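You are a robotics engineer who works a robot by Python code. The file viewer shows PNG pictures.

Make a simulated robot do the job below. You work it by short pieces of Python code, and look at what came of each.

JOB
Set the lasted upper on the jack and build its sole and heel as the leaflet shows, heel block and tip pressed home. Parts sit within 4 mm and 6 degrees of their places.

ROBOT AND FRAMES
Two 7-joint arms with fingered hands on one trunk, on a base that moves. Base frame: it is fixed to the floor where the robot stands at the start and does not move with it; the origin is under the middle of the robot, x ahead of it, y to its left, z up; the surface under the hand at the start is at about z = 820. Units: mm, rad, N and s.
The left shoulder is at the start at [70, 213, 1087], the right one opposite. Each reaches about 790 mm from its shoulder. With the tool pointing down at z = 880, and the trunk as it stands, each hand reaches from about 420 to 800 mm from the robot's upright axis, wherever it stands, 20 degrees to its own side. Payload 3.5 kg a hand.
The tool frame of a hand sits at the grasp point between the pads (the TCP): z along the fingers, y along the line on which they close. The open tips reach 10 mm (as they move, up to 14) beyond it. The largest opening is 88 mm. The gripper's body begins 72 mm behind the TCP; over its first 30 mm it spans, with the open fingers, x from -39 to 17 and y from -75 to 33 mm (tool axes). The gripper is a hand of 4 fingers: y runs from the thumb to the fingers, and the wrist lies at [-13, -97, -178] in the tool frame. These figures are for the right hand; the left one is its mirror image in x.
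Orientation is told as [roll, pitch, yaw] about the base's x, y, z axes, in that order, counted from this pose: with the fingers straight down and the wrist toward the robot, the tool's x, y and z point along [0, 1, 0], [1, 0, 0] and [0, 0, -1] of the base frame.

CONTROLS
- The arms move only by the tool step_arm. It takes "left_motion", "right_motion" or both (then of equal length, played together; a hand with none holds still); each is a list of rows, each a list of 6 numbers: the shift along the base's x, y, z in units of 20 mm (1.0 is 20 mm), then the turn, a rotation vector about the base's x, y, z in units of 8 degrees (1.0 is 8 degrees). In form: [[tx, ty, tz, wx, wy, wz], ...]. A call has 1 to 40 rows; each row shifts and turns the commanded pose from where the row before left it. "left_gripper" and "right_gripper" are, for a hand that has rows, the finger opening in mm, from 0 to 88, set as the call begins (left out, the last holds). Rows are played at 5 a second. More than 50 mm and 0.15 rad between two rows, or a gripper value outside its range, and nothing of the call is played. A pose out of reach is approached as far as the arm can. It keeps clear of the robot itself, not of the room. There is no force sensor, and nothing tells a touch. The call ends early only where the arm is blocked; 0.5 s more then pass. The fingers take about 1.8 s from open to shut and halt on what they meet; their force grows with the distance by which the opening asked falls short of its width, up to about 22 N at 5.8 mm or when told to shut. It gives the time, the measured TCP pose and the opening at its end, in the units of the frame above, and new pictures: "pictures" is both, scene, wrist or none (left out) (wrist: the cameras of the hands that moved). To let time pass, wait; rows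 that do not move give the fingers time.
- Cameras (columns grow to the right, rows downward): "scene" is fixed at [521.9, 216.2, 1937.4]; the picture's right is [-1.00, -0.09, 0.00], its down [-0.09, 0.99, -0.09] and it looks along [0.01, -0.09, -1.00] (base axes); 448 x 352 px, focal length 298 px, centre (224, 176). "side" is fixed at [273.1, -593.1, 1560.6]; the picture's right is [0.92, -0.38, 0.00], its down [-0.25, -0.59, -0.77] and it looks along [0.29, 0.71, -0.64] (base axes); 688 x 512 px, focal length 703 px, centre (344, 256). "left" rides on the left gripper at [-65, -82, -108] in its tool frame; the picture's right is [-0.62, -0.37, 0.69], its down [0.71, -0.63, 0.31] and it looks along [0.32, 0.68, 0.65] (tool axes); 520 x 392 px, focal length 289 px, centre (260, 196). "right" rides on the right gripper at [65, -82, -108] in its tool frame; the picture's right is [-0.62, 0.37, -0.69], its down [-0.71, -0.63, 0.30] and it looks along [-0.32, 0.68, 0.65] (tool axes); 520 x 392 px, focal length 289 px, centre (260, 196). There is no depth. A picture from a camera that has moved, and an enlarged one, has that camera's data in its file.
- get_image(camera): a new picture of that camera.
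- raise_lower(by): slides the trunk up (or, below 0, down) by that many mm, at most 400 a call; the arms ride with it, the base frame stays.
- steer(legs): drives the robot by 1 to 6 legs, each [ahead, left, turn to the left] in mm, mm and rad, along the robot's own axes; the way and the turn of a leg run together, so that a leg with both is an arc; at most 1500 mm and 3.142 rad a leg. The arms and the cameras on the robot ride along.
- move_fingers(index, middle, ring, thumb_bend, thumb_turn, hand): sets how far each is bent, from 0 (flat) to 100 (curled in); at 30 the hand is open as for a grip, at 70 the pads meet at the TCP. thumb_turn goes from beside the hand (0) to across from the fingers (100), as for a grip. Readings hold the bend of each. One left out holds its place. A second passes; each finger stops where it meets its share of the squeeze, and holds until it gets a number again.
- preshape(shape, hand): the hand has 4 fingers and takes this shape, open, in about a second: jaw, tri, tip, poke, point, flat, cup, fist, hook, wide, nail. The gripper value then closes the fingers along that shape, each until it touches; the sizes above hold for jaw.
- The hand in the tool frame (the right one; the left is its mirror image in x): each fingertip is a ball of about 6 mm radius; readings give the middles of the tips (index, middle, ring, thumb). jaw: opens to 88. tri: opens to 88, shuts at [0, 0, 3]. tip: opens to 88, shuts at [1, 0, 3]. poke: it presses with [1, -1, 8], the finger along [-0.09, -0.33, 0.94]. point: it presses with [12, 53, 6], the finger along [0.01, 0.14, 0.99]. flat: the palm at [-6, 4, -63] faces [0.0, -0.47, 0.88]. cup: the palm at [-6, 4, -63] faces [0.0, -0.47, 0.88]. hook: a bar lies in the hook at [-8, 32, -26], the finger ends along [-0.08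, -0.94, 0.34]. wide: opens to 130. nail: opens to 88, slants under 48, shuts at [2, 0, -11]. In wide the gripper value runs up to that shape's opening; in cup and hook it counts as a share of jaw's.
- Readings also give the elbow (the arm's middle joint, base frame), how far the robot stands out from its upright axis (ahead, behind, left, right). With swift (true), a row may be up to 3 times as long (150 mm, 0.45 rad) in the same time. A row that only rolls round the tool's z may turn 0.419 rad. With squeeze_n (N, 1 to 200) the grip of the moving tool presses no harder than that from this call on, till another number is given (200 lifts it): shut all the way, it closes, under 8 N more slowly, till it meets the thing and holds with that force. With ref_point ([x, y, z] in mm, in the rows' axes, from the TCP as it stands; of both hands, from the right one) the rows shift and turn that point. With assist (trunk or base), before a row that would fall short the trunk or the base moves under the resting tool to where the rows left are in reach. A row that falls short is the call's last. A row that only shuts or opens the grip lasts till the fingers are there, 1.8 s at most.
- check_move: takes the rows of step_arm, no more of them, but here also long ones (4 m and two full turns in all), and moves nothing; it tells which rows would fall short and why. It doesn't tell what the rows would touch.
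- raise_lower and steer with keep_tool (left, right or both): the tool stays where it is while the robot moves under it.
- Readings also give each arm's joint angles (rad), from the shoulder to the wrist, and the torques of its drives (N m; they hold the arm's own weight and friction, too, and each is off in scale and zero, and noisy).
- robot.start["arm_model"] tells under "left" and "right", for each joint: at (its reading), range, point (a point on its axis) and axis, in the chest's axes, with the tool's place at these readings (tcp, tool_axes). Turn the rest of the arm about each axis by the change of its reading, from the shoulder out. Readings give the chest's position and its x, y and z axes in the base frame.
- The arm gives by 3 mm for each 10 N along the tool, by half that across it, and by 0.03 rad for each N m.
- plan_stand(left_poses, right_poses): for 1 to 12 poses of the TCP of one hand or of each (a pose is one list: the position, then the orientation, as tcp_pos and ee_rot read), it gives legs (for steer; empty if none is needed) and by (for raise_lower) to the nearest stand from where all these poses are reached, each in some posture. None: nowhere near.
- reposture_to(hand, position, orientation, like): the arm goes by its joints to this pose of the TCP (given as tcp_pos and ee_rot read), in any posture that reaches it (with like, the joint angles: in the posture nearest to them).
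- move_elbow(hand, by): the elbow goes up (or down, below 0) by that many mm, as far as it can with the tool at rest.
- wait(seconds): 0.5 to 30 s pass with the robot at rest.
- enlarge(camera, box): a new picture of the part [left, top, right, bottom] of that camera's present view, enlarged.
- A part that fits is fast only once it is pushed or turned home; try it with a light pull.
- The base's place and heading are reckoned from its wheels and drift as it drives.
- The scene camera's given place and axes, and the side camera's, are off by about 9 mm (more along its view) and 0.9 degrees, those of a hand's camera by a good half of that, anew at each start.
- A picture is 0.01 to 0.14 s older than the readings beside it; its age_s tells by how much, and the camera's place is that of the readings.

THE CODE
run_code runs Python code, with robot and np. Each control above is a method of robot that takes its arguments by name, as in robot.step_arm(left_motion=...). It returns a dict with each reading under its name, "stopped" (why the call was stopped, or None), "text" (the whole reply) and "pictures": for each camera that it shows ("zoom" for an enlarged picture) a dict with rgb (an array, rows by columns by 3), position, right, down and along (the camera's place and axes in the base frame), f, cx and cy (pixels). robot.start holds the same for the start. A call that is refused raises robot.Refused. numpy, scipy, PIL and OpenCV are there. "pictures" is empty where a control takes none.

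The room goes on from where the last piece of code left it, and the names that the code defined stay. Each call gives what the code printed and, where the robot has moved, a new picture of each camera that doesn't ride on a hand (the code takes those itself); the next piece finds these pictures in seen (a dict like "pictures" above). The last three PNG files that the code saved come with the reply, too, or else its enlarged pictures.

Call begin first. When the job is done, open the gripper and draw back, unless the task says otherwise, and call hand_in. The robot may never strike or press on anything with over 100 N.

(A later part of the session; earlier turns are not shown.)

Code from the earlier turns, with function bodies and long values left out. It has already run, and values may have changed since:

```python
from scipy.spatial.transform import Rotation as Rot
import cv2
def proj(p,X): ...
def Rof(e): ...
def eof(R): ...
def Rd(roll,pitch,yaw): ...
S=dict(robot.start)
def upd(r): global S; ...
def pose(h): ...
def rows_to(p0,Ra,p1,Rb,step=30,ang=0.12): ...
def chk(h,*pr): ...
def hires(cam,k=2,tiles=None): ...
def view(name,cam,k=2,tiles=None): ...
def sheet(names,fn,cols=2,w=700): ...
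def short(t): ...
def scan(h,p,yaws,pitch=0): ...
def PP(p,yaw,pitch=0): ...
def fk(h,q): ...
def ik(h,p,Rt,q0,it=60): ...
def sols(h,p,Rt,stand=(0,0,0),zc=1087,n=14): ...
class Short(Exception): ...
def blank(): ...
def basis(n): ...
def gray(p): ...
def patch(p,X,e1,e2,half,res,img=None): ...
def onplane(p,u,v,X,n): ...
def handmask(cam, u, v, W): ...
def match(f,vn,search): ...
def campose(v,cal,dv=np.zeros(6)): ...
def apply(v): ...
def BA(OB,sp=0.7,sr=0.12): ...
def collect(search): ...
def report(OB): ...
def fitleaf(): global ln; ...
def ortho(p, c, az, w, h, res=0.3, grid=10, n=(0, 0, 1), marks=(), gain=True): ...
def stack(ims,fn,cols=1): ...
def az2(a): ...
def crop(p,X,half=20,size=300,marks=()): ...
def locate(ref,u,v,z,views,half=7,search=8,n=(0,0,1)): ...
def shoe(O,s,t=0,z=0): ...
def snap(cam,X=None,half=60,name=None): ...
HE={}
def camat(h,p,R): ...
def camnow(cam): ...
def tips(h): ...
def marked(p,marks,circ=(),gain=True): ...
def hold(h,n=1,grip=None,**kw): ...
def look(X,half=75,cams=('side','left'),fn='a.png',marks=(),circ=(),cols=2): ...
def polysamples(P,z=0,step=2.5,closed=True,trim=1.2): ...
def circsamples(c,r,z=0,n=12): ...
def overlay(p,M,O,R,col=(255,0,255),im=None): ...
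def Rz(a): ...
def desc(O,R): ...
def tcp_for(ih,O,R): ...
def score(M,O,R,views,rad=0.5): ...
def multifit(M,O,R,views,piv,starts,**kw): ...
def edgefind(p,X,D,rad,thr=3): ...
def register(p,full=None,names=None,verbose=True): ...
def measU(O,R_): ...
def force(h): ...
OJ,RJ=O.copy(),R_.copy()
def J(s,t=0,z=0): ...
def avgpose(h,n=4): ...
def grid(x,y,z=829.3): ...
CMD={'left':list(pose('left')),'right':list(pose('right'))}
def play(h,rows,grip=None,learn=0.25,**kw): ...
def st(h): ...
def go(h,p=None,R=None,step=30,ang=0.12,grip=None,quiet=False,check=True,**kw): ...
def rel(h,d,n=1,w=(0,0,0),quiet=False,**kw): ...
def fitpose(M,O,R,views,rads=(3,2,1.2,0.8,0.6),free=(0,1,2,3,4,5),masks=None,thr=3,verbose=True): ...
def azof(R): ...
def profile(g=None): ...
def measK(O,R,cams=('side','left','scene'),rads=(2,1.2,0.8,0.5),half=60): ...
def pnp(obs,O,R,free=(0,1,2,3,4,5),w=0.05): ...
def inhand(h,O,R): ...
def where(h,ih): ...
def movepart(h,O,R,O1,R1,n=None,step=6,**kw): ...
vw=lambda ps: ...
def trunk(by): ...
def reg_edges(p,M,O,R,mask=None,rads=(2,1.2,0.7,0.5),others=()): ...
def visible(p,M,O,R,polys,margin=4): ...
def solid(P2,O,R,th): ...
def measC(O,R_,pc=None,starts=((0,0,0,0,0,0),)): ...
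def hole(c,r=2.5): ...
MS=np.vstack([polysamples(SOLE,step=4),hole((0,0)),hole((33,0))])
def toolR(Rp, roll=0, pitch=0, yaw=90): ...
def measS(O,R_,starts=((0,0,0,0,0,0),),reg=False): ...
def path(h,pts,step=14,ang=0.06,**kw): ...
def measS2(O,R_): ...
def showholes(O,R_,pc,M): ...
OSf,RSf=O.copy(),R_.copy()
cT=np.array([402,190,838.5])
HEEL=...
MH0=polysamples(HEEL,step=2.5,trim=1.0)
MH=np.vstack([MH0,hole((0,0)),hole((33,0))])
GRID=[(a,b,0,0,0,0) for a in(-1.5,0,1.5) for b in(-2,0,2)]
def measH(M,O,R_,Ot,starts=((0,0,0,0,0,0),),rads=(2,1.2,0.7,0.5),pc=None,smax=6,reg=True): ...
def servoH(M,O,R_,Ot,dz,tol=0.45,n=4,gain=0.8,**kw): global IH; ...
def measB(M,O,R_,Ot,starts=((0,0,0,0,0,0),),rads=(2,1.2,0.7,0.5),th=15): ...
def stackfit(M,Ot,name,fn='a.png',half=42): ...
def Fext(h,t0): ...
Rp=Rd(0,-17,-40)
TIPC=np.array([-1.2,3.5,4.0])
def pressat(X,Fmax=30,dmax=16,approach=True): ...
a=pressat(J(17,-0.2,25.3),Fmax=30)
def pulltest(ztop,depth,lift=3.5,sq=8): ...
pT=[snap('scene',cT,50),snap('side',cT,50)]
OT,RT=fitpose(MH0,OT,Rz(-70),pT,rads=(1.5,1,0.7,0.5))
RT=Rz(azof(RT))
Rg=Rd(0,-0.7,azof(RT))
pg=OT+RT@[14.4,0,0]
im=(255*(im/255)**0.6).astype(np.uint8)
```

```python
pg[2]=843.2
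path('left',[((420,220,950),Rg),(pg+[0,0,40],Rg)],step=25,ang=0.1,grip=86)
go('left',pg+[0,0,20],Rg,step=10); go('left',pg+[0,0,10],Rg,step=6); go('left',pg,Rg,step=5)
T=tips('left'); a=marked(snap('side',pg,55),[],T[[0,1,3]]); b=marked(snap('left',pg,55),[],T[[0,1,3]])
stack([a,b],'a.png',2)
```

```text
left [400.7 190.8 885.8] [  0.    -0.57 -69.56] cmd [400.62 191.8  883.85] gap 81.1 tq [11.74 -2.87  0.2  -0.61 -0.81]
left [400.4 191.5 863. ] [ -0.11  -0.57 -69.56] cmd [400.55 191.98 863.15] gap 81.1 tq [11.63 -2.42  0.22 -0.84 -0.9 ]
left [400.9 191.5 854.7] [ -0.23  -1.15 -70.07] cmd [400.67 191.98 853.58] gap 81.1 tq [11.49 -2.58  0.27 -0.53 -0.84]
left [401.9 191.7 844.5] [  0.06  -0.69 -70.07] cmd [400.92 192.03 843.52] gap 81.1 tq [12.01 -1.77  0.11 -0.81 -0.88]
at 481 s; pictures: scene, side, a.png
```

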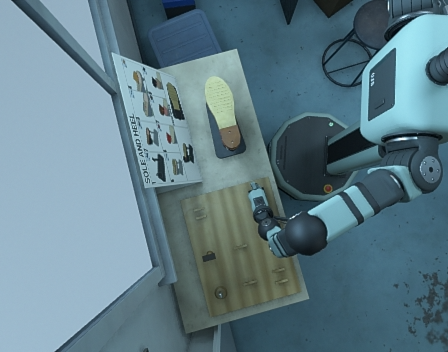

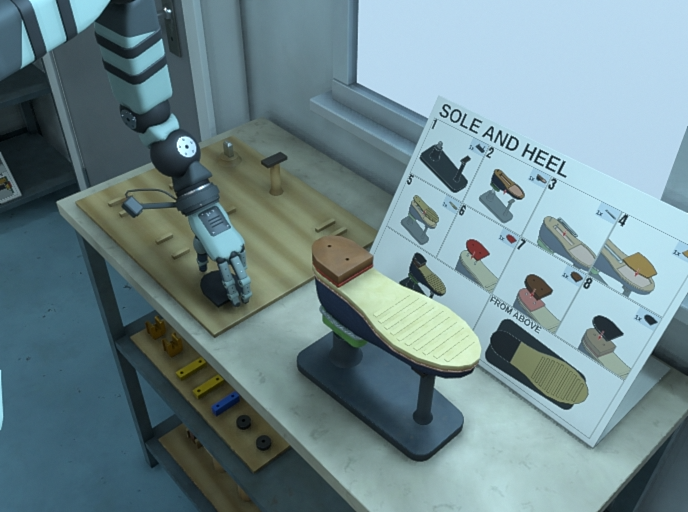

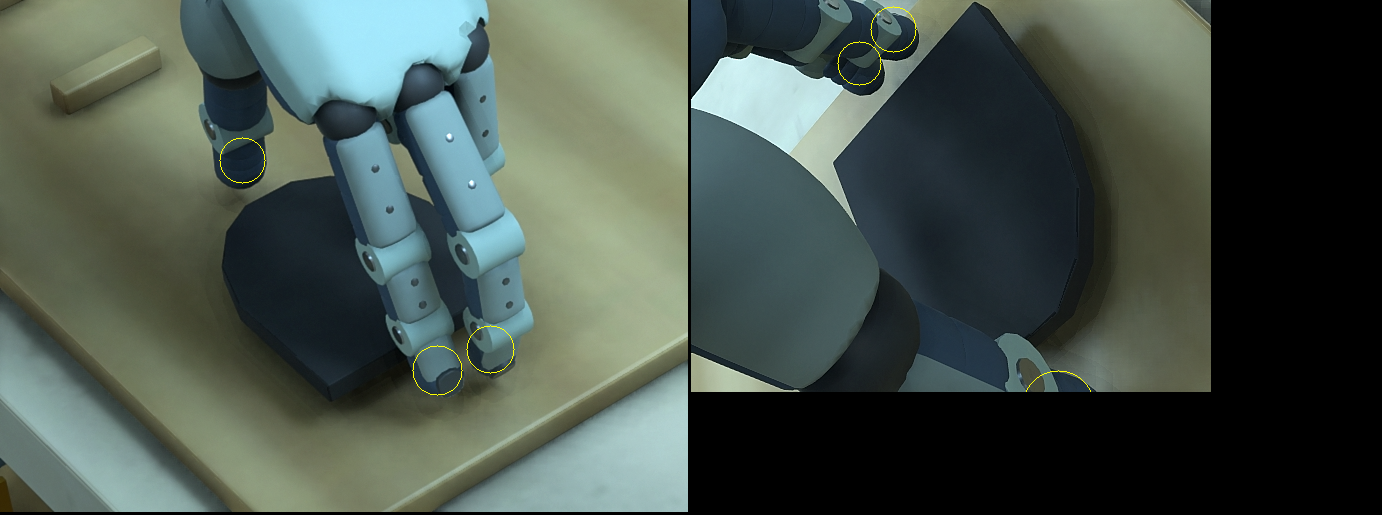

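```python
def intool(M,O,R_,free=(0,1,2,5)):
    q=snap('left',O+R_@[15,0,0],62); p,Rt=CMD['left']; cam=camat('left',p,Rt)
    for k_ in('position','right','down','along'): q[k_]=cam[k_]
    o,r=multifit(M,O,R_,[q],np.zeros(3),[(0,0,c,0,0,0) for c in(-1.5,0,1.5)],rads=(1.5,1,0.7,0.5),free=free)
    c=Rt.T@(o+r@[14.4,0,0]-p); print('top centre in tool',c); return c,o,r,q
c,o,r,q=intool(MH0,OT,RT)
dz=np.clip(2.3-c[2],-1.5,1.0); print(dz)
rel('left',Rg@[np.clip(c[0],-1.5,1.5),0,0]+[0,0,dz],2,learn=0)
hold('left',2,74); hold('left',5,0,squeeze_n=8); st('left'); print(S['left_fingertips'])
rel('left',(0,0,30),7); print(S['left_fingertips'])
pc=[snap('side',OT+RT@[15,0,20],60),snap('left',OT+RT@[15,0,30],60)]
O,R_=multifit(MH0,OT+[0,0,30],RT,pc,np.array([20,0,0.]),GRID,rads=(2,1.2,0.7,0.5)); print(desc(O,R_))
stack([overlay(q,MH0,O,R_) for q in pc],'a.png',2)
```

```text
score 61 of 88
fit n [68] of 88 med 0.04 inl 0.93 dx [ 0.01  0.05 -0.02 -0.21  0.09 -0.1 ]
top centre in tool [-0.68  1.48  4.31]
-1.5
left [399.7 191.3 842.3] [  0.06  -0.69 -70.07] cmd [400.29 191.8  842.02] gap 81.1 tq [11.52 -1.85  0.33 -0.85 -0.82]
left [399.6 193.2 841.5] [  0.06  -0.69 -70.07] cmd [400.29 191.8  842.02] gap 69.1 tq [11.73 -2.36  0.1  -0.68 -0.81]
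[[-6.8, 41.1, 3.9], [7.3, 41.1, 3.1], [20.5, -4.2, -54.5], [0.2, -37.1, 2.9]]
left [399.7 191.4 872.1] [  0.06  -0.69 -70.07] cmd [400.14 191.7  872.04] gap 69.0 tq [11.56 -3.27  0.12 -0.7  -0.92]
[[-6.8, 41.1, 3.9], [7.3, 41.1, 3.1], [20.5, -4.2, -54.5], [0.2, -37.1, 2.9]]
score 107 of 176
fit n [57, 63] of 88 med 0.13 inl 0.76 dx [-0.03  0.02  0.01 -0.09  0.07 -0.03]
O [397.09 204.29 871.16] roll,pitch,az [ -5.94  -0.75 -71.22]
at 486 s; pictures: scene, side, a.png
```

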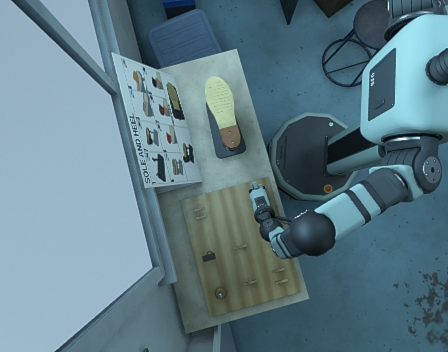

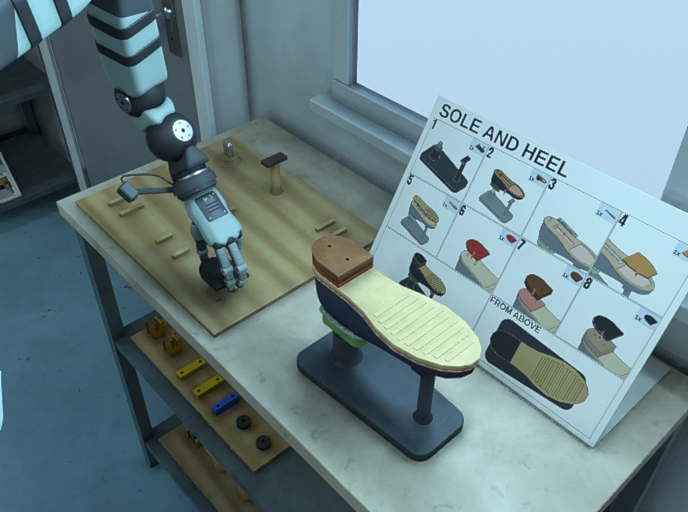

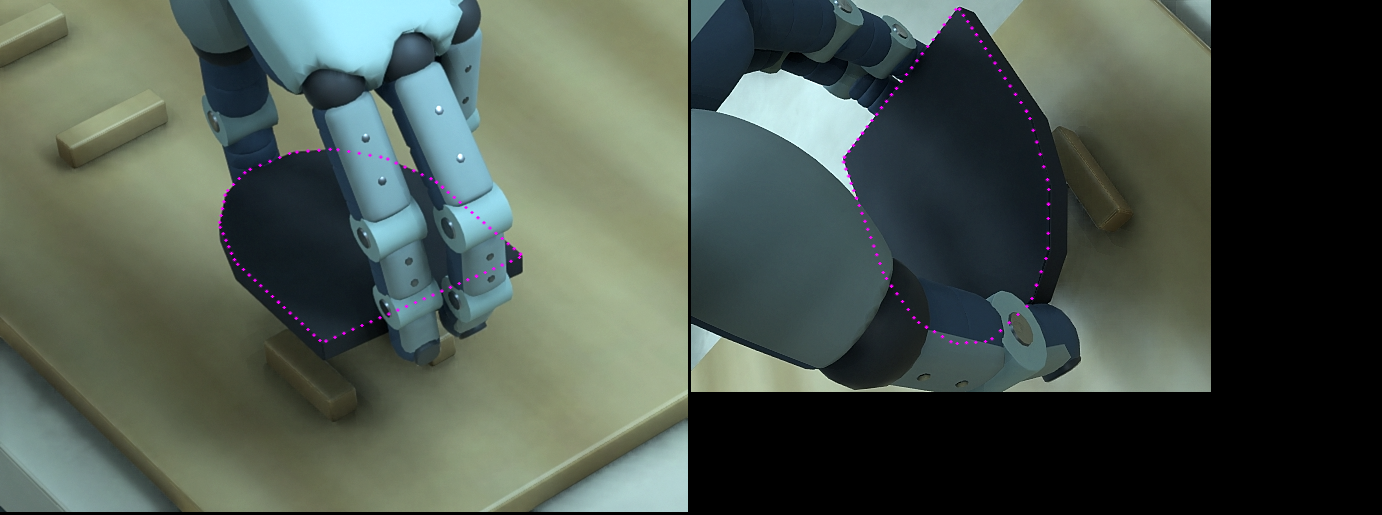

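```python
IH=inhand('left',O,R_)
go('left',CMD['left'][0]+[0,0,20],step=8)
OTt=J(0.45,0.15,25.3+5.1); RBf=Rz(-0.5)@RJ
pt,Rt=tcp_for(IH,OTt+[0,0,24],RBf)
path('left',[((410,185,1050),Rt),((480,80,1065),Rt),(pt+[0,0,15],Rt),(pt,Rt)],step=16,ang=0.06); print(S['left_fingertips'])
def bright(q,g=0.55):
    q=dict(q); q.pop('sm',None); q['rgb']=(255*(q['rgb']/255.)**g).astype(np.uint8); return q
def measT(O,R_,starts=((0,0,0,0,0,0),),rads=(2,1.2,0.7,0.5),th=5.1):
    c=O+R_@[15,0,0]
    pc=[snap('side',c-[0,0,8],50),snap('left',c,62)]; full=snap('left')
    m=visible(full,MS,OSf,RSf,[solid(HEEL,O,R_,th),solid(HEEL,J(.8,0,25.3),RJ,19)],6)&(MS[:,0]>52)&((MS[:,1]<0)|(MS[:,0]>190))
    reg_edges(full,MS,OSf,RSf,m,others=[pc[1]])
    pc=[bright(q) for q in pc]
    O,R_=multifit(MH0,O,R_,pc,np.array([20,0,0.]),starts,rads=rads,thr=2)
    Ob=O+R_@[0,0,-th-5]; Tb=OTt-[0,0,th+5]
    print(desc(O,R_),'peg1',RBf.T@(Ob-Tb),'peg2',RBf.T@(Ob+R_@[33,0,0]-Tb)-[33,0,0])
    ims=[overlay(q,MH0,O,R_,col=(0,255,0),im=overlay(q,MH,OTt-[0,0,th],RBf)) for q in pc]
    ims[1]=cv2.resize(ims[1],None,fx=1.3,fy=1.3,interpolation=cv2.INTER_CUBIC)
    stack(ims,'a.png',2)
    return O,R_,pc
O,R_,pc=measT(*where('left',IH),[(a,b,0,c,0,0) for a,b in((0,0),(1,1),(-1,-1),(1,-1),(-1,1)) for c in(-3,0,3)]); IH=inhand('left',O,R_)
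```

```text
left [399.6 191.5 890.4] [  0.06  -0.69 -70.07] cmd [400.01 191.65 891.63] gap 69.0 tq [10.96 -2.83  0.11 -1.14 -0.96]
left [ 516.3   16.7 1036.9] [  5.96  -0.11 -69.61] cmd [ 516.15   16.01 1037.11] gap 68.9 tq [13.46  0.32  0.26 -3.02 -0.74]
[[-7.0, 40.3, 4.1], [7.3, 41.1, 3.1], [20.5, -4.2, -54.5], [1.4, -36.6, 3.4]]
reg_edges 61 [ 1.72 -0.05  0.13  0.05  0.01 -0.05] med 0.09
score 128 of 176
fit n [68, 69] of 88 med 0.10 inl 0.82 dx [ 0.   -0.   -0.    0.   -0.01  0.01]
O [ 514.22   29.47 1036.69] roll,pitch,az [  0.18   0.65 -71.62] peg1 [-0.77  1.52 24.09] peg2 [-0.77  1.05 23.76]
at 494 s; pictures: scene, side, a.png
```

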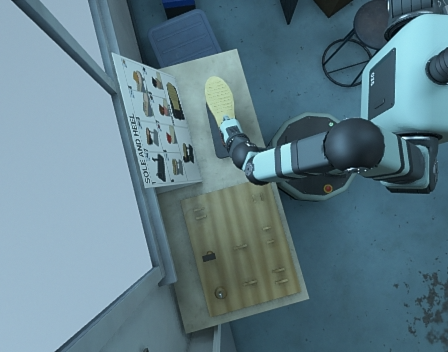

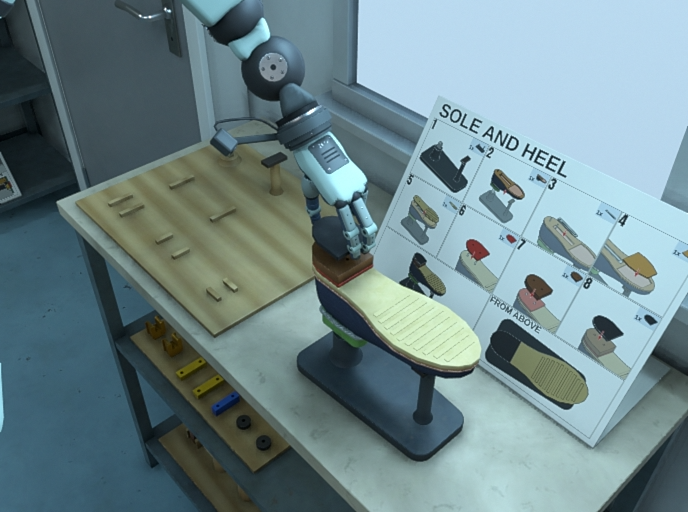

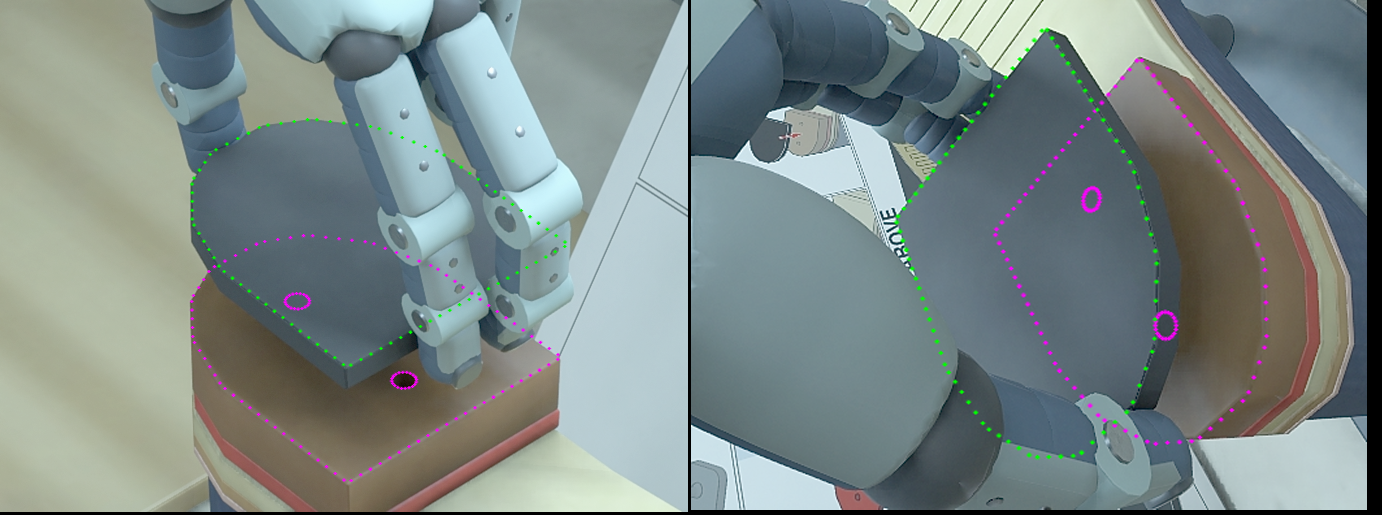

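```python
ST=[(0,0,0,0,0,0),(1,1,0,0,0,0),(-1,-1,0,0,0,0),(1,-1,0,0,0,0),(-1,1,0,0,0,0),(0,0,1.5,0,0,0)]
movepart('left',O,R_,OTt+[0,0,11],RBf,n=6,learn=0)
for i in range(4):
    O,R_,pc=measT(*where('left',IH),ST); IH=inhand('left',O,R_)
    e1=RBf.T@(O-OTt); e2=RBf.T@(O+R_@[33,0,0]-OTt)-[33,0,0]
    if max(np.linalg.norm(e1[:2]),np.linalg.norm(e2[:2]))<0.55 or i==3: break
    O1=O+0.7*(OTt+[0,0,10.5]-O); R1=Rot.from_rotvec(0.7*Rot.from_matrix(RBf@R_.T).as_rotvec()).as_matrix()@R_
    movepart('left',O,R_,O1,R1,n=3,learn=0)
```

```text
left [ 515.7   15.4 1022.9] [  5.73  -0.4  -69.1 ] cmd [ 515.13   14.96 1024.16] gap 67.7 tq [12.8  -0.19  0.5  -3.31 -0.67]
reg_edges 61 [ 2.14  0.49  0.41  0.05 -0.04  0.02] med 0.09
score 122 of 176
fit n [65, 67] of 88 med 0.11 inl 0.83 dx [-0.02 -0.04  0.03  0.01  0.03  0.01]
O [ 512.42   28.04 1024.12] roll,pitch,az [  1.     0.6  -69.79] peg1 [ 0.01 -0.5  11.53] peg2 [ 0.    0.08 11.22]
left [ 515.3   15.3 1022.4] [  4.87  -1.15 -69.67] cmd [ 515.39   15.17 1023.55] gap 66.4 tq [13.39 -0.39  0.43 -2.79 -0.71]
reg_edges 61 [ 0.47 -0.22  0.08  0.01  0.03 -0.05] med 0.06
score 132 of 176
fit n [70, 69] of 88 med 0.13 inl 0.83 dx [ 0.01 -0.01  0.01  0.05 -0.03 -0.01]
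O [ 514.08   28.13 1022.5 ] roll,pitch,az [ -2.69  -0.68 -71.3 ] peg1 [0.7  0.45 9.91] peg2 [ 0.7   0.16 10.34]
left [ 513.8   15.8 1023.5] [  6.7   -0.52 -69.1 ] cmd [ 514.69   15.34 1023.76] gap 66.3 tq [13.24 -0.07  0.45 -2.79 -0.64]
reg_edges 61 [ 1.3   0.34 -0.94  0.14  0.11 -0.05] med 0.11
score 132 of 176
fit n [68, 71] of 88 med 0.15 inl 0.84 dx [-0.02  0.    0.02  0.    0.02 -0.  ]
O [ 512.22   28.45 1023.62] roll,pitch,az [ -0.89  -0.18 -70.56] peg1 [-0.3  -0.89 11.02] peg2 [-0.3  -0.74 11.16]
left [ 513.9   15.4 1023.9] [  7.39  -0.46 -68.98] cmd [ 515.21   15.29 1023.34] gap 65.8 tq [12.72  0.09  0.26 -3.19 -0.75]
reg_edges 61 [ 1.27 -0.17  0.4   0.03  0.02 -0.06] med 0.10
score 133 of 176
fit n [68, 69] of 88 med 0.12 inl 0.80 dx [ 0.02  0.    0.01  0.09 -0.04 -0.04]
O [ 512.1    28.23 1024.28] roll,pitch,az [ -0.77   0.12 -70.42] peg1 [-0.18 -1.06 11.68] peg2 [-0.18 -0.83 11.65]
at 498 s; pictures: scene, side, a.png
```

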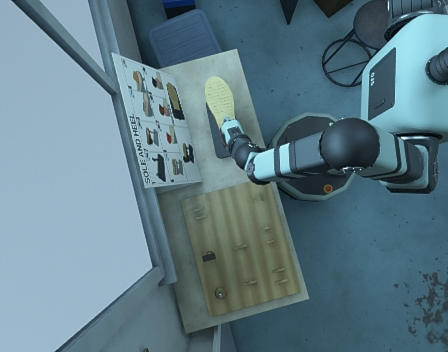

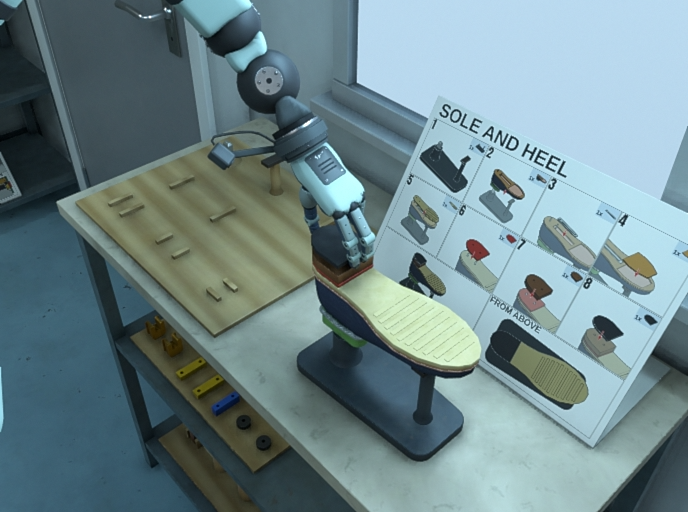

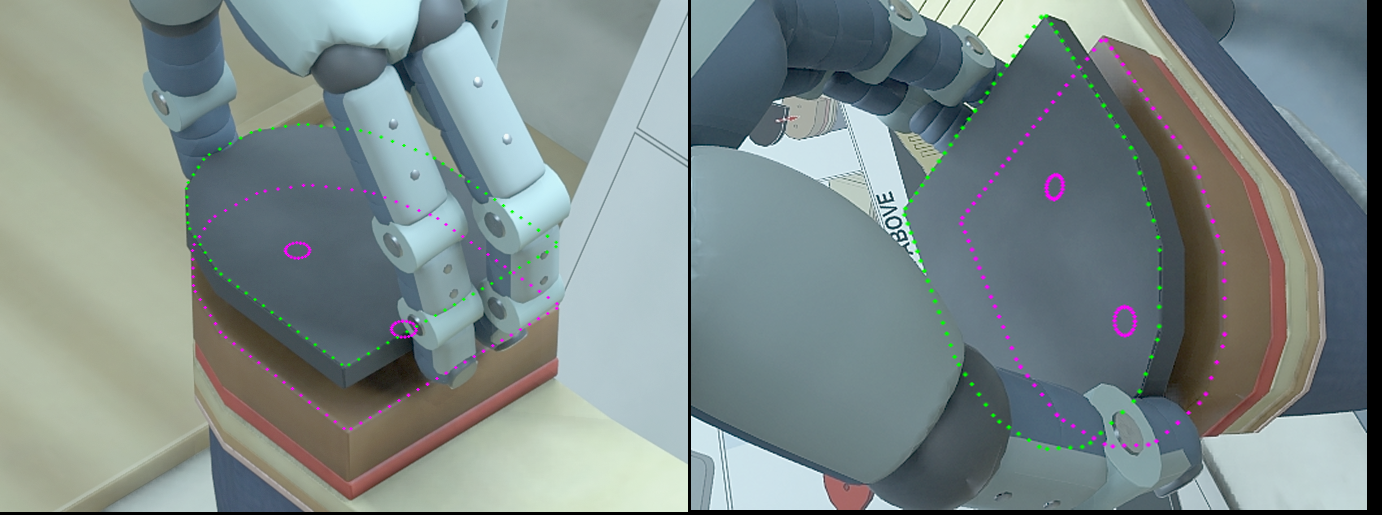

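```python
rel('left',RBf@[0.2,0.9,-3.5],3,learn=0)
O,R_,pc=measT(*where('left',IH),ST); IH=inhand('left',O,R_)
e=RBf.T@(O+R_@[16,0,-10]-OTt)-[16,0,-10]; print(e)
rel('left',RBf@[-0.6*e[0],-0.6*e[1],-4],4,learn=0)
O,R_,pc=measT(*where('left',IH),ST); IH=inhand('left',O,R_)
```

```text
left [ 514.7   15.8 1020.2] [  7.28  -0.4  -69.21] cmd [ 516.12   15.4  1019.84] gap 65.4 tq [12.88  0.62  0.   -3.06 -0.51]
reg_edges 61 [ 0.23  0.08 -0.2   0.06  0.04 -0.03] med 0.06
score 133 of 176
fit n [69, 70] of 88 med 0.11 inl 0.83 dx [-0.    0.    0.02  0.02 -0.05  0.05]
O [ 513.21   28.9  1020.48] roll,pitch,az [ -2.28  -0.15 -70.4 ] peg1 [-0.4  -0.05  7.89] peg2 [-0.4   0.19  8.02]
[-0.39  0.08  7.95]
left [ 515.3   16.2 1017.1] [  7.33  -0.57 -69.16] cmd [ 516.15   15.17 1015.84] gap 65.3 tq [11.44 -0.19  0.07 -2.75 -0.22]
reg_edges 61 [ 1.3   0.37  0.25  0.05 -0.01  0.02] med 0.08
score 129 of 176
fit n [67, 68] of 88 med 0.11 inl 0.76 dx [ 0.03  0.   -0.    0.03 -0.11 -0.02]
O [ 513.38   29.41 1018.89] roll,pitch,az [ -2.44   0.   -70.78] peg1 [-0.85  0.25  6.3 ] peg2 [-0.85  0.26  6.34]
at 500 s; pictures: scene, side, a.png
```

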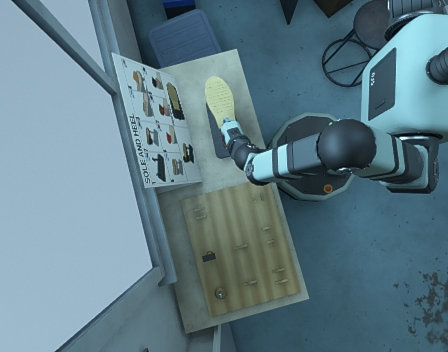

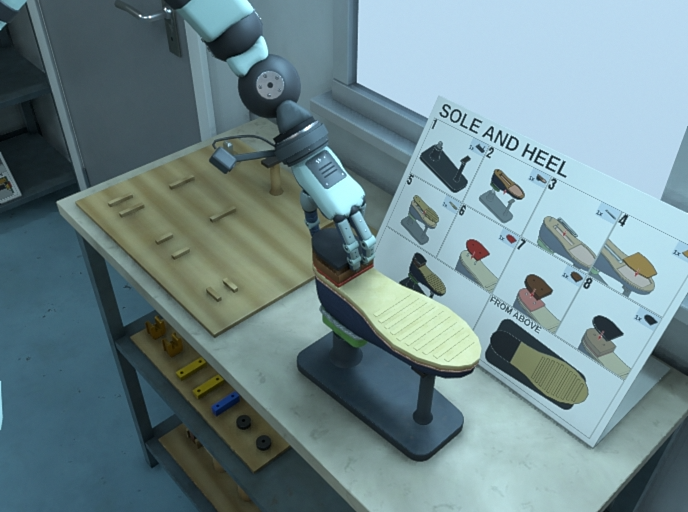

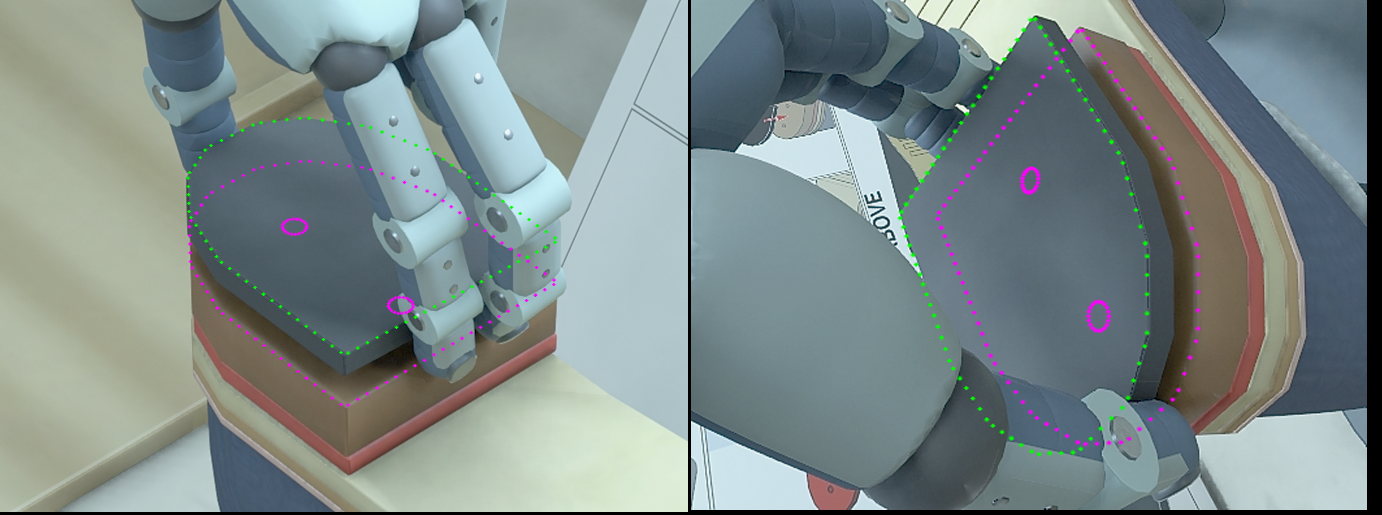

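```python
p,Rt=CMD['left']
rel('left',RBf@[1.0,-0.2,1.0],4,w=RBf@[1.5,0,0],learn=0)
O,R_,pc=measT(*where('left',IH),ST+[(0,0,-1.5,0,0,0),(0,0,-3,0,0,0)]); IH=inhand('left',O,R_)
```

```text
left [ 515.7   15.4 1017.9] [  8.82  -0.57 -69.1 ] cmd [ 516.29   14.16 1016.83] gap 64.7 tq [12.77 -0.39  0.99 -2.78 -0.67]
reg_edges 61 [ 0.12  0.23 -0.19  0.05  0.02 -0.01] med 0.07
score 134 of 176
fit n [68, 71] of 88 med 0.13 inl 0.86 dx [ 0.02  0.   -0.    0.02 -0.03 -0.02]
O [ 513.28   29.04 1018.86] roll,pitch,az [ -2.52   0.35 -70.82] peg1 [-0.6   0.02  6.26] peg2 [-0.6   0.01  6.1 ]
at 501 s; pictures: scene, side, a.png
```

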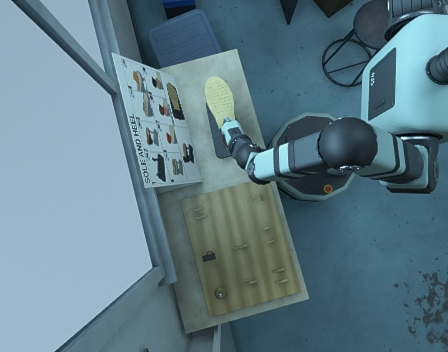

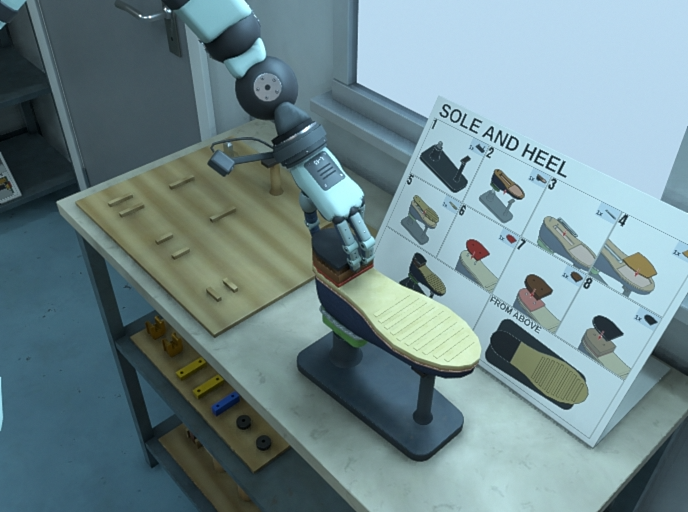

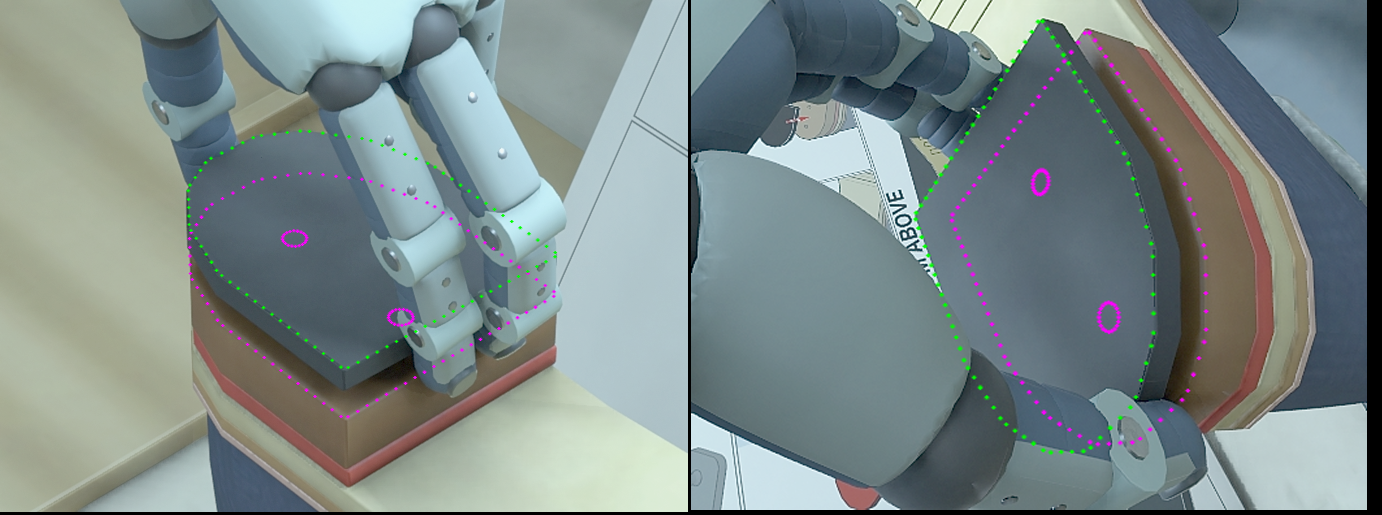

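```python
XG=J(17,0,28.5)
def rightview(X,az,dist,pitch=-25,dz=0):
    R=Rd(0,pitch,az); cam=X-az2(az)*dist+[0,0,dz]; return cam-R@HE['right'][0],R
pr_,Rr=rightview(XG,55,370); print(pr_,RJ.T@(pr_-OJ),RJ.T@(pr_+Rr@[0,62,9]-OJ),proj(camat('right',pr_,Rr),XG))
CMD['right']=list(pose('right')); print(CMD['right'][0],np.degrees(eof(CMD['right'][1])))
print(short(chk('right',((420,-380,1050),Rd(0,-25,30)),(pr_,Rr))['text']))
blank()
```

```text
[ 428.58 -228.38  946.44] [ 213.82 -165.85  -35.55] [ 179.12 -116.9   -17.53] [274.43  50.23]
[ 385.7 -484.3 1164.9] [ -2.98 -21.83   4.35]
ok
at 501 s; pictures: scene, side, z.png
```

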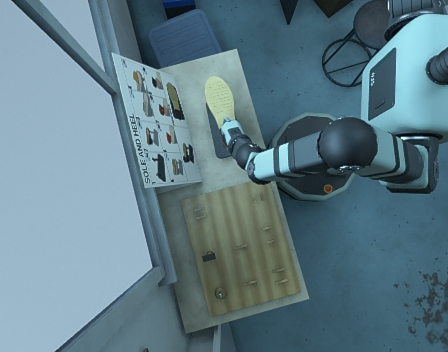

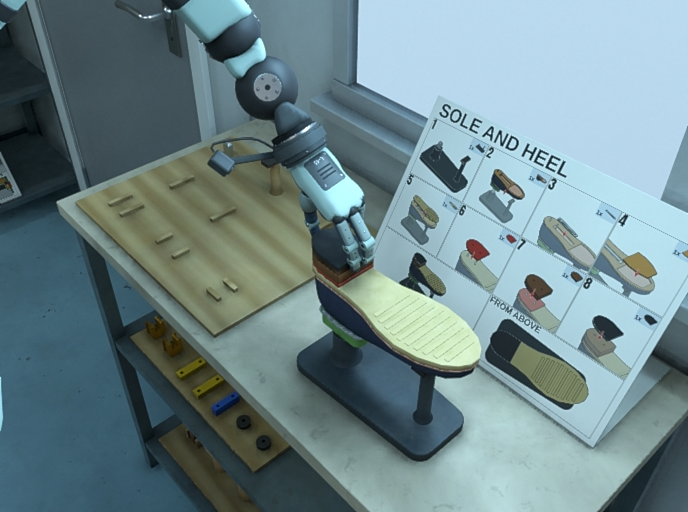

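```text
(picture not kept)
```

```python
XG=J(17,0,28.5)
pr_,Rr=rightview(XG,55,370)
print(pr_)
path('right',[((420,-380,1050),Rd(0,-25,30)),(pr_,Rr)],step=20,ang=0.08)
st('left')
a=snap('right',XG,45); b=snap('right')
stack([marked(bright(a),[J(0.8,0,25.3),J(33.7,0,25.3)]),marked(b,[])],'a.png',2)
```

```text
[ 428.58 -228.38  946.44]
right [ 427.6 -228.9  946.5] [  0.4  -24.75  55.06] cmd [ 428.33 -228.51  946.46] gap 87.9 tq [12.7  -1.95  3.9   2.18 -1.13]
left [ 517.1   14.5 1017.2] [  8.94  -0.57 -69.21] cmd [ 516.29   14.16 1016.83] gap 67.8 tq [12.3   0.39 -0.24 -2.8  -0.4 ]
at 507 s; pictures: scene, side, a.png
```

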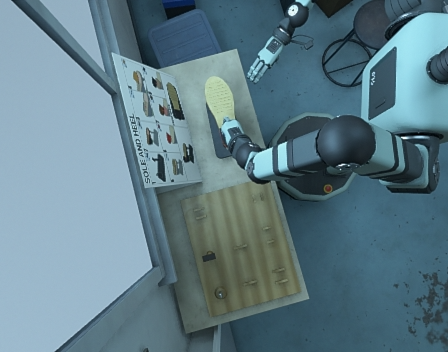

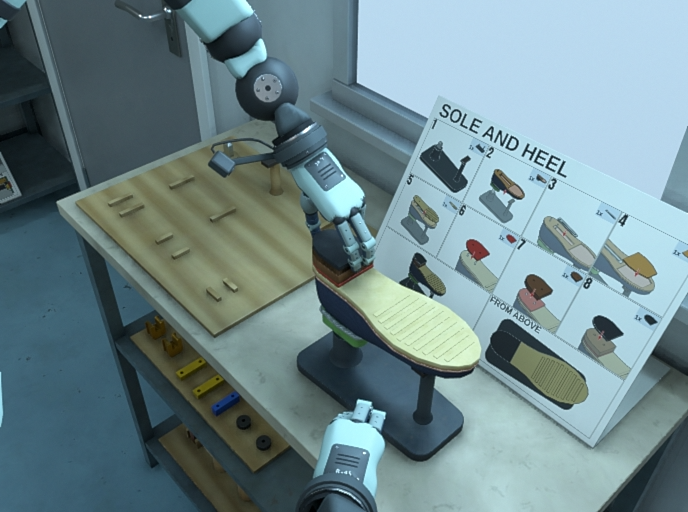

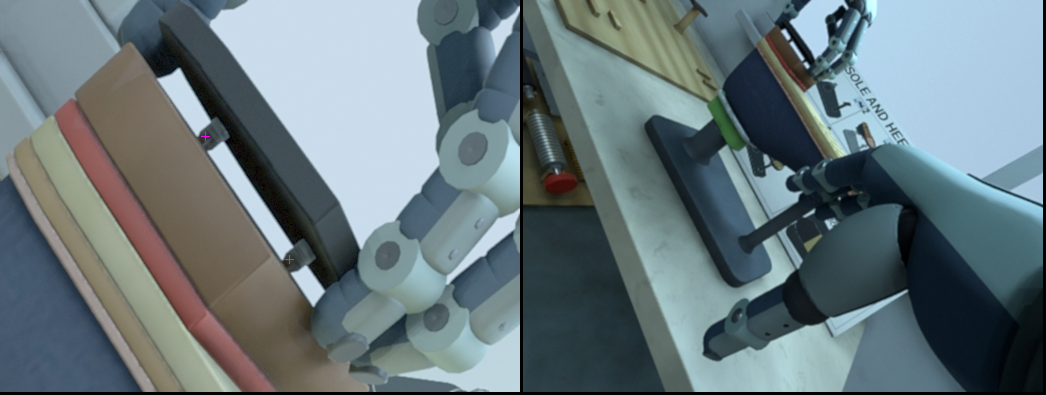

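```python
def uprot(q,g=0.75,sc=1.8):
    im=q['rgb'].astype(np.float32); im=(255*(im/255)**g).astype(np.uint8)
    up=np.array([q['right'][2],q['down'][2]]); ang=np.degrees(np.arctan2(up[0],-up[1]))
    H,W=im.shape[:2]; M=cv2.getRotationMatrix2D((W/2,H/2),ang,sc); M[:,2]+=[(sc-1)*W/2,(sc-1)*H/2]
    return cv2.warpAffine(im,M,(int(W*sc),int(H*sc)),flags=cv2.INTER_CUBIC)
a=snap('right',XG,30)
print(a['rgb'].shape,a['f'],a['position'], RJ.T@(a['position']-OJ))
stack([uprot(a,0.7,2.4)],'a.png')
st('left'); print(S['left_fingertips'])
```

```text
(392, 520, 3) 1729.8 [ 305.56 -292.83 1009.95] [ 232.96 -303.42   27.93]
left [ 517.1   14.5 1017.2] [  8.94  -0.57 -69.21] cmd [ 516.29   14.16 1016.83] gap 67.8 tq [12.3   0.39 -0.24 -2.8  -0.4 ]
[[-7.4, 40.4, 4.2], [6.9, 39.9, 3.1], [20.5, -4.2, -54.5], [-0.7, -36.8, 2.5]]
at 507 s; pictures: a.png
```

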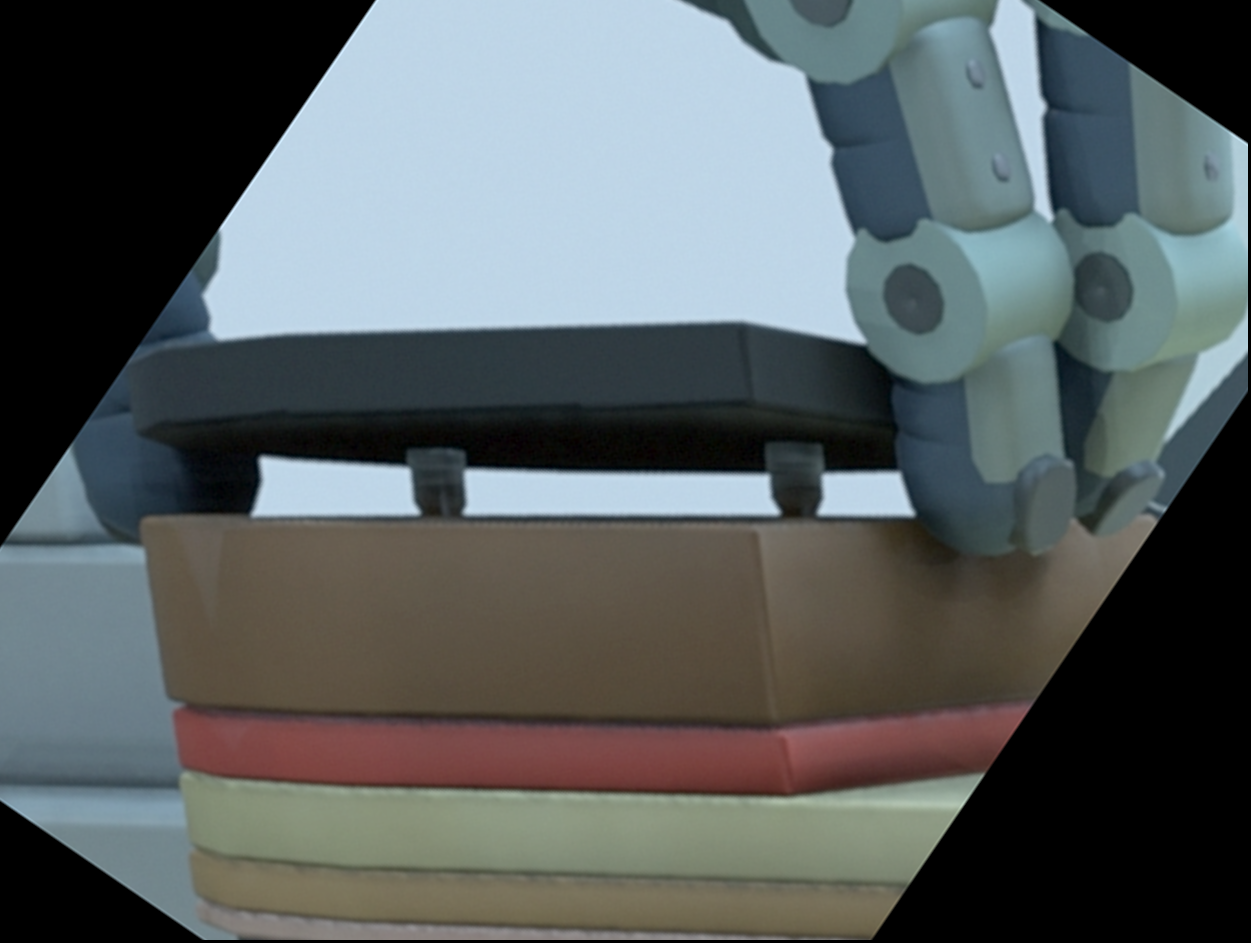

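```python
pr2,Rr2=rightview(XG,50,340,dz=65)
print(pr2)
go('right',pr2,Rr2,step=15)
a=snap('right',XG,30)
print(RJ.T@(a['position']-OJ))
stack([uprot(a,0.6,2.6)],'a.png')
st('left')
```

```text
[ 427.19 -196.65 1011.44]
right [ 428.  -198.6 1012.8] [  0.17 -24.87  49.96] cmd [ 427.39 -197.13 1011.78] gap 87.9 tq [12.46 -2.98  4.67  2.27 -1.19]
[ 190.24 -294.27   94.98]
left [ 517.1   14.6 1017.1] [  8.94  -0.57 -69.21] cmd [ 516.29   14.16 1016.83] gap 67.6 tq [12.65  0.07 -0.37 -2.61 -0.36]
at 509 s; pictures: scene, side, a.png
```

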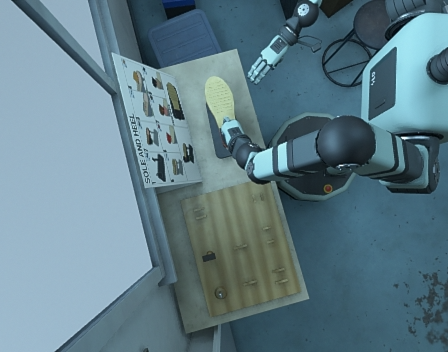

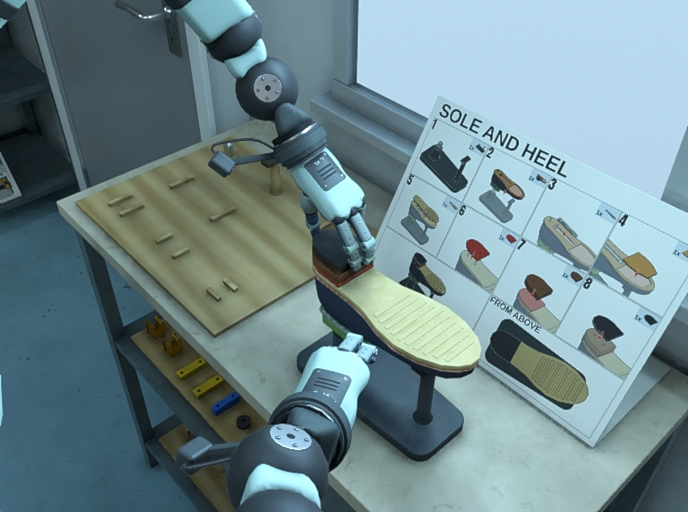

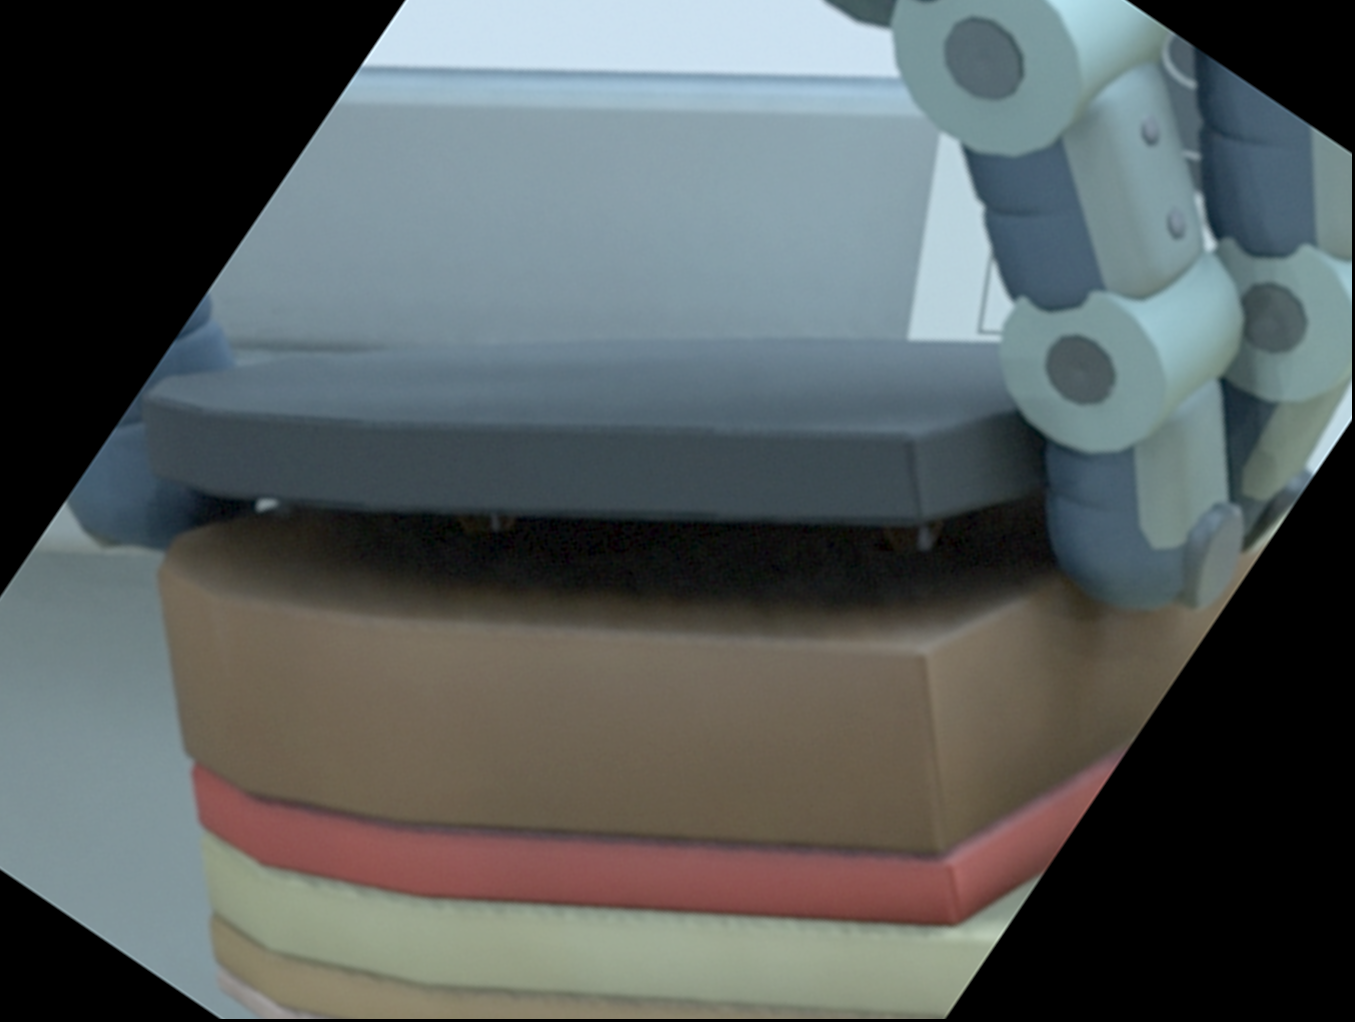

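```python
acc=[snap('right',XG,30) for i in range(12)]
m=np.mean([q['rgb'].astype(np.float32) for q in acc],0)
print(np.std([q['rgb'].astype(np.float32) for q in acc],0).mean())
q=dict(acc[0]); q['rgb']=np.clip(m*7,0,255)
im=uprot(q,0.8,3.2); print(im.shape)
stack([im[480:860,200:1450]],'a.png')
```

```text
2.9045599
(1254, 1664, 3)
at 509 s; pictures: a.png
```

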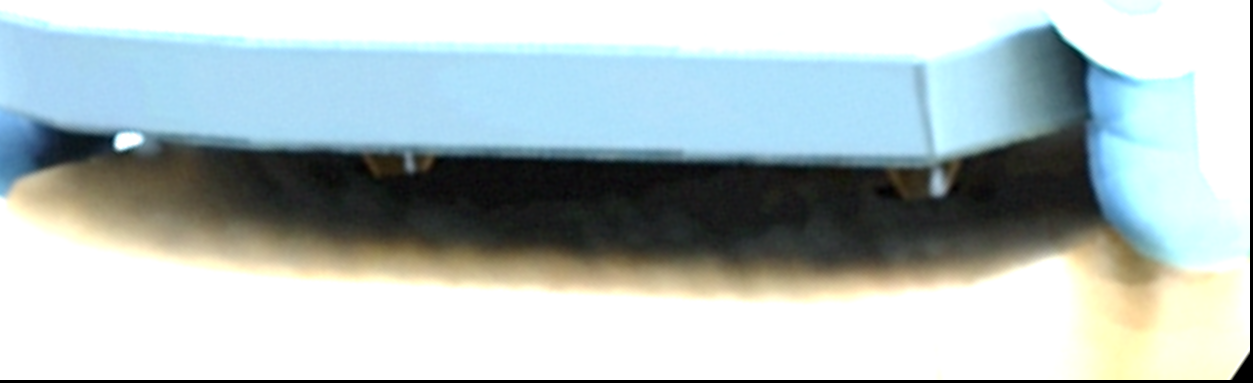

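```python
acc+=[snap('right',XG,30) for i in range(20)]
m=np.mean([q['rgb'].astype(np.float32) for q in acc],0)
q=dict(acc[0]); q['rgb']=np.clip((cv2.GaussianBlur(m,(0,0),0.6)-1)*22,0,255)
im=uprot(q,1,6); print(im.shape)
k=6/3.2
def cr(x,y): 
    x=int((x+200)*k); y=int((y+480)*k); return im[y-130:y+130,x-250:x+250]
stack([cr(400,172),cr(920,190)],'a.png',2)
```

```text
(2352, 3120, 3)
at 509 s; pictures: a.png
```

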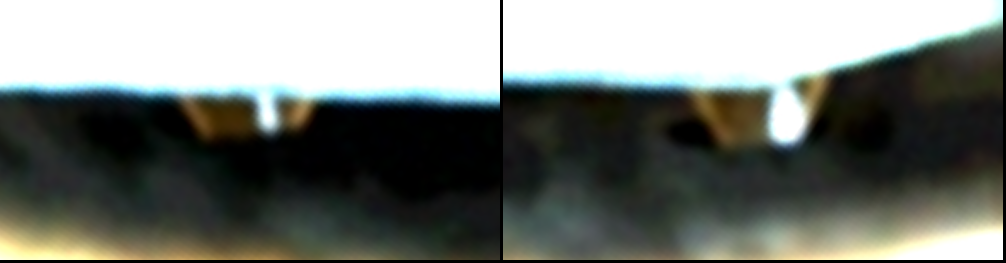

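```python
pr3,Rr3=rightview(XG,50,340,dz=0)
go('right',pr3,Rr3,step=15)
st('left'); t0=np.array(S['left_joint torques']); ims=[]
for i in range(3):
    r=rel('left',(0,0,-1.2),2,learn=0); F=Fext('left',t0); print('F',F,r['stopped'])
    a=snap('right',XG,30); ims.append(uprot(a,0.7,1.8)[180:520])
    if F[2]>12: break
stack(ims,'a.png',1)
```

```text
right [ 428.  -196.2  946.9] [ -0.06 -24.87  50.02] cmd [ 427.39 -196.53  946.56] gap 87.9 tq [13.19 -0.83  3.77  3.3  -1.17]
left [ 517.1   14.7 1017.2] [  8.94  -0.57 -69.21] cmd [ 516.29   14.16 1016.83] gap 67.6 tq [12.51  0.4  -0.18 -2.68 -0.4 ]
left [ 516.7   13.8 1017.2] [  8.94  -0.57 -69.21] cmd [ 516.29   14.16 1015.63] gap 67.8 tq [11.18  0.22 -0.1  -2.69 -0.23]
F [-1.61  0.96  3.88] None
left [ 515.6   14.4 1016.7] [  9.11  -0.69 -69.39] cmd [ 516.29   14.16 1014.43] gap 67.7 tq [11.1   0.47 -0.05 -2.69 -0.13]
F [-1.56  0.84  3.94] None
left [ 516.6   15.1 1015.9] [  9.11  -0.74 -69.39] cmd [ 516.29   14.16 1013.23] gap 67.6 tq [10.21 -0.07 -0.06 -2.25  0.04]
F [-1.72  1.33  6.34] None
at 512 s; pictures: scene, side, a.png
```

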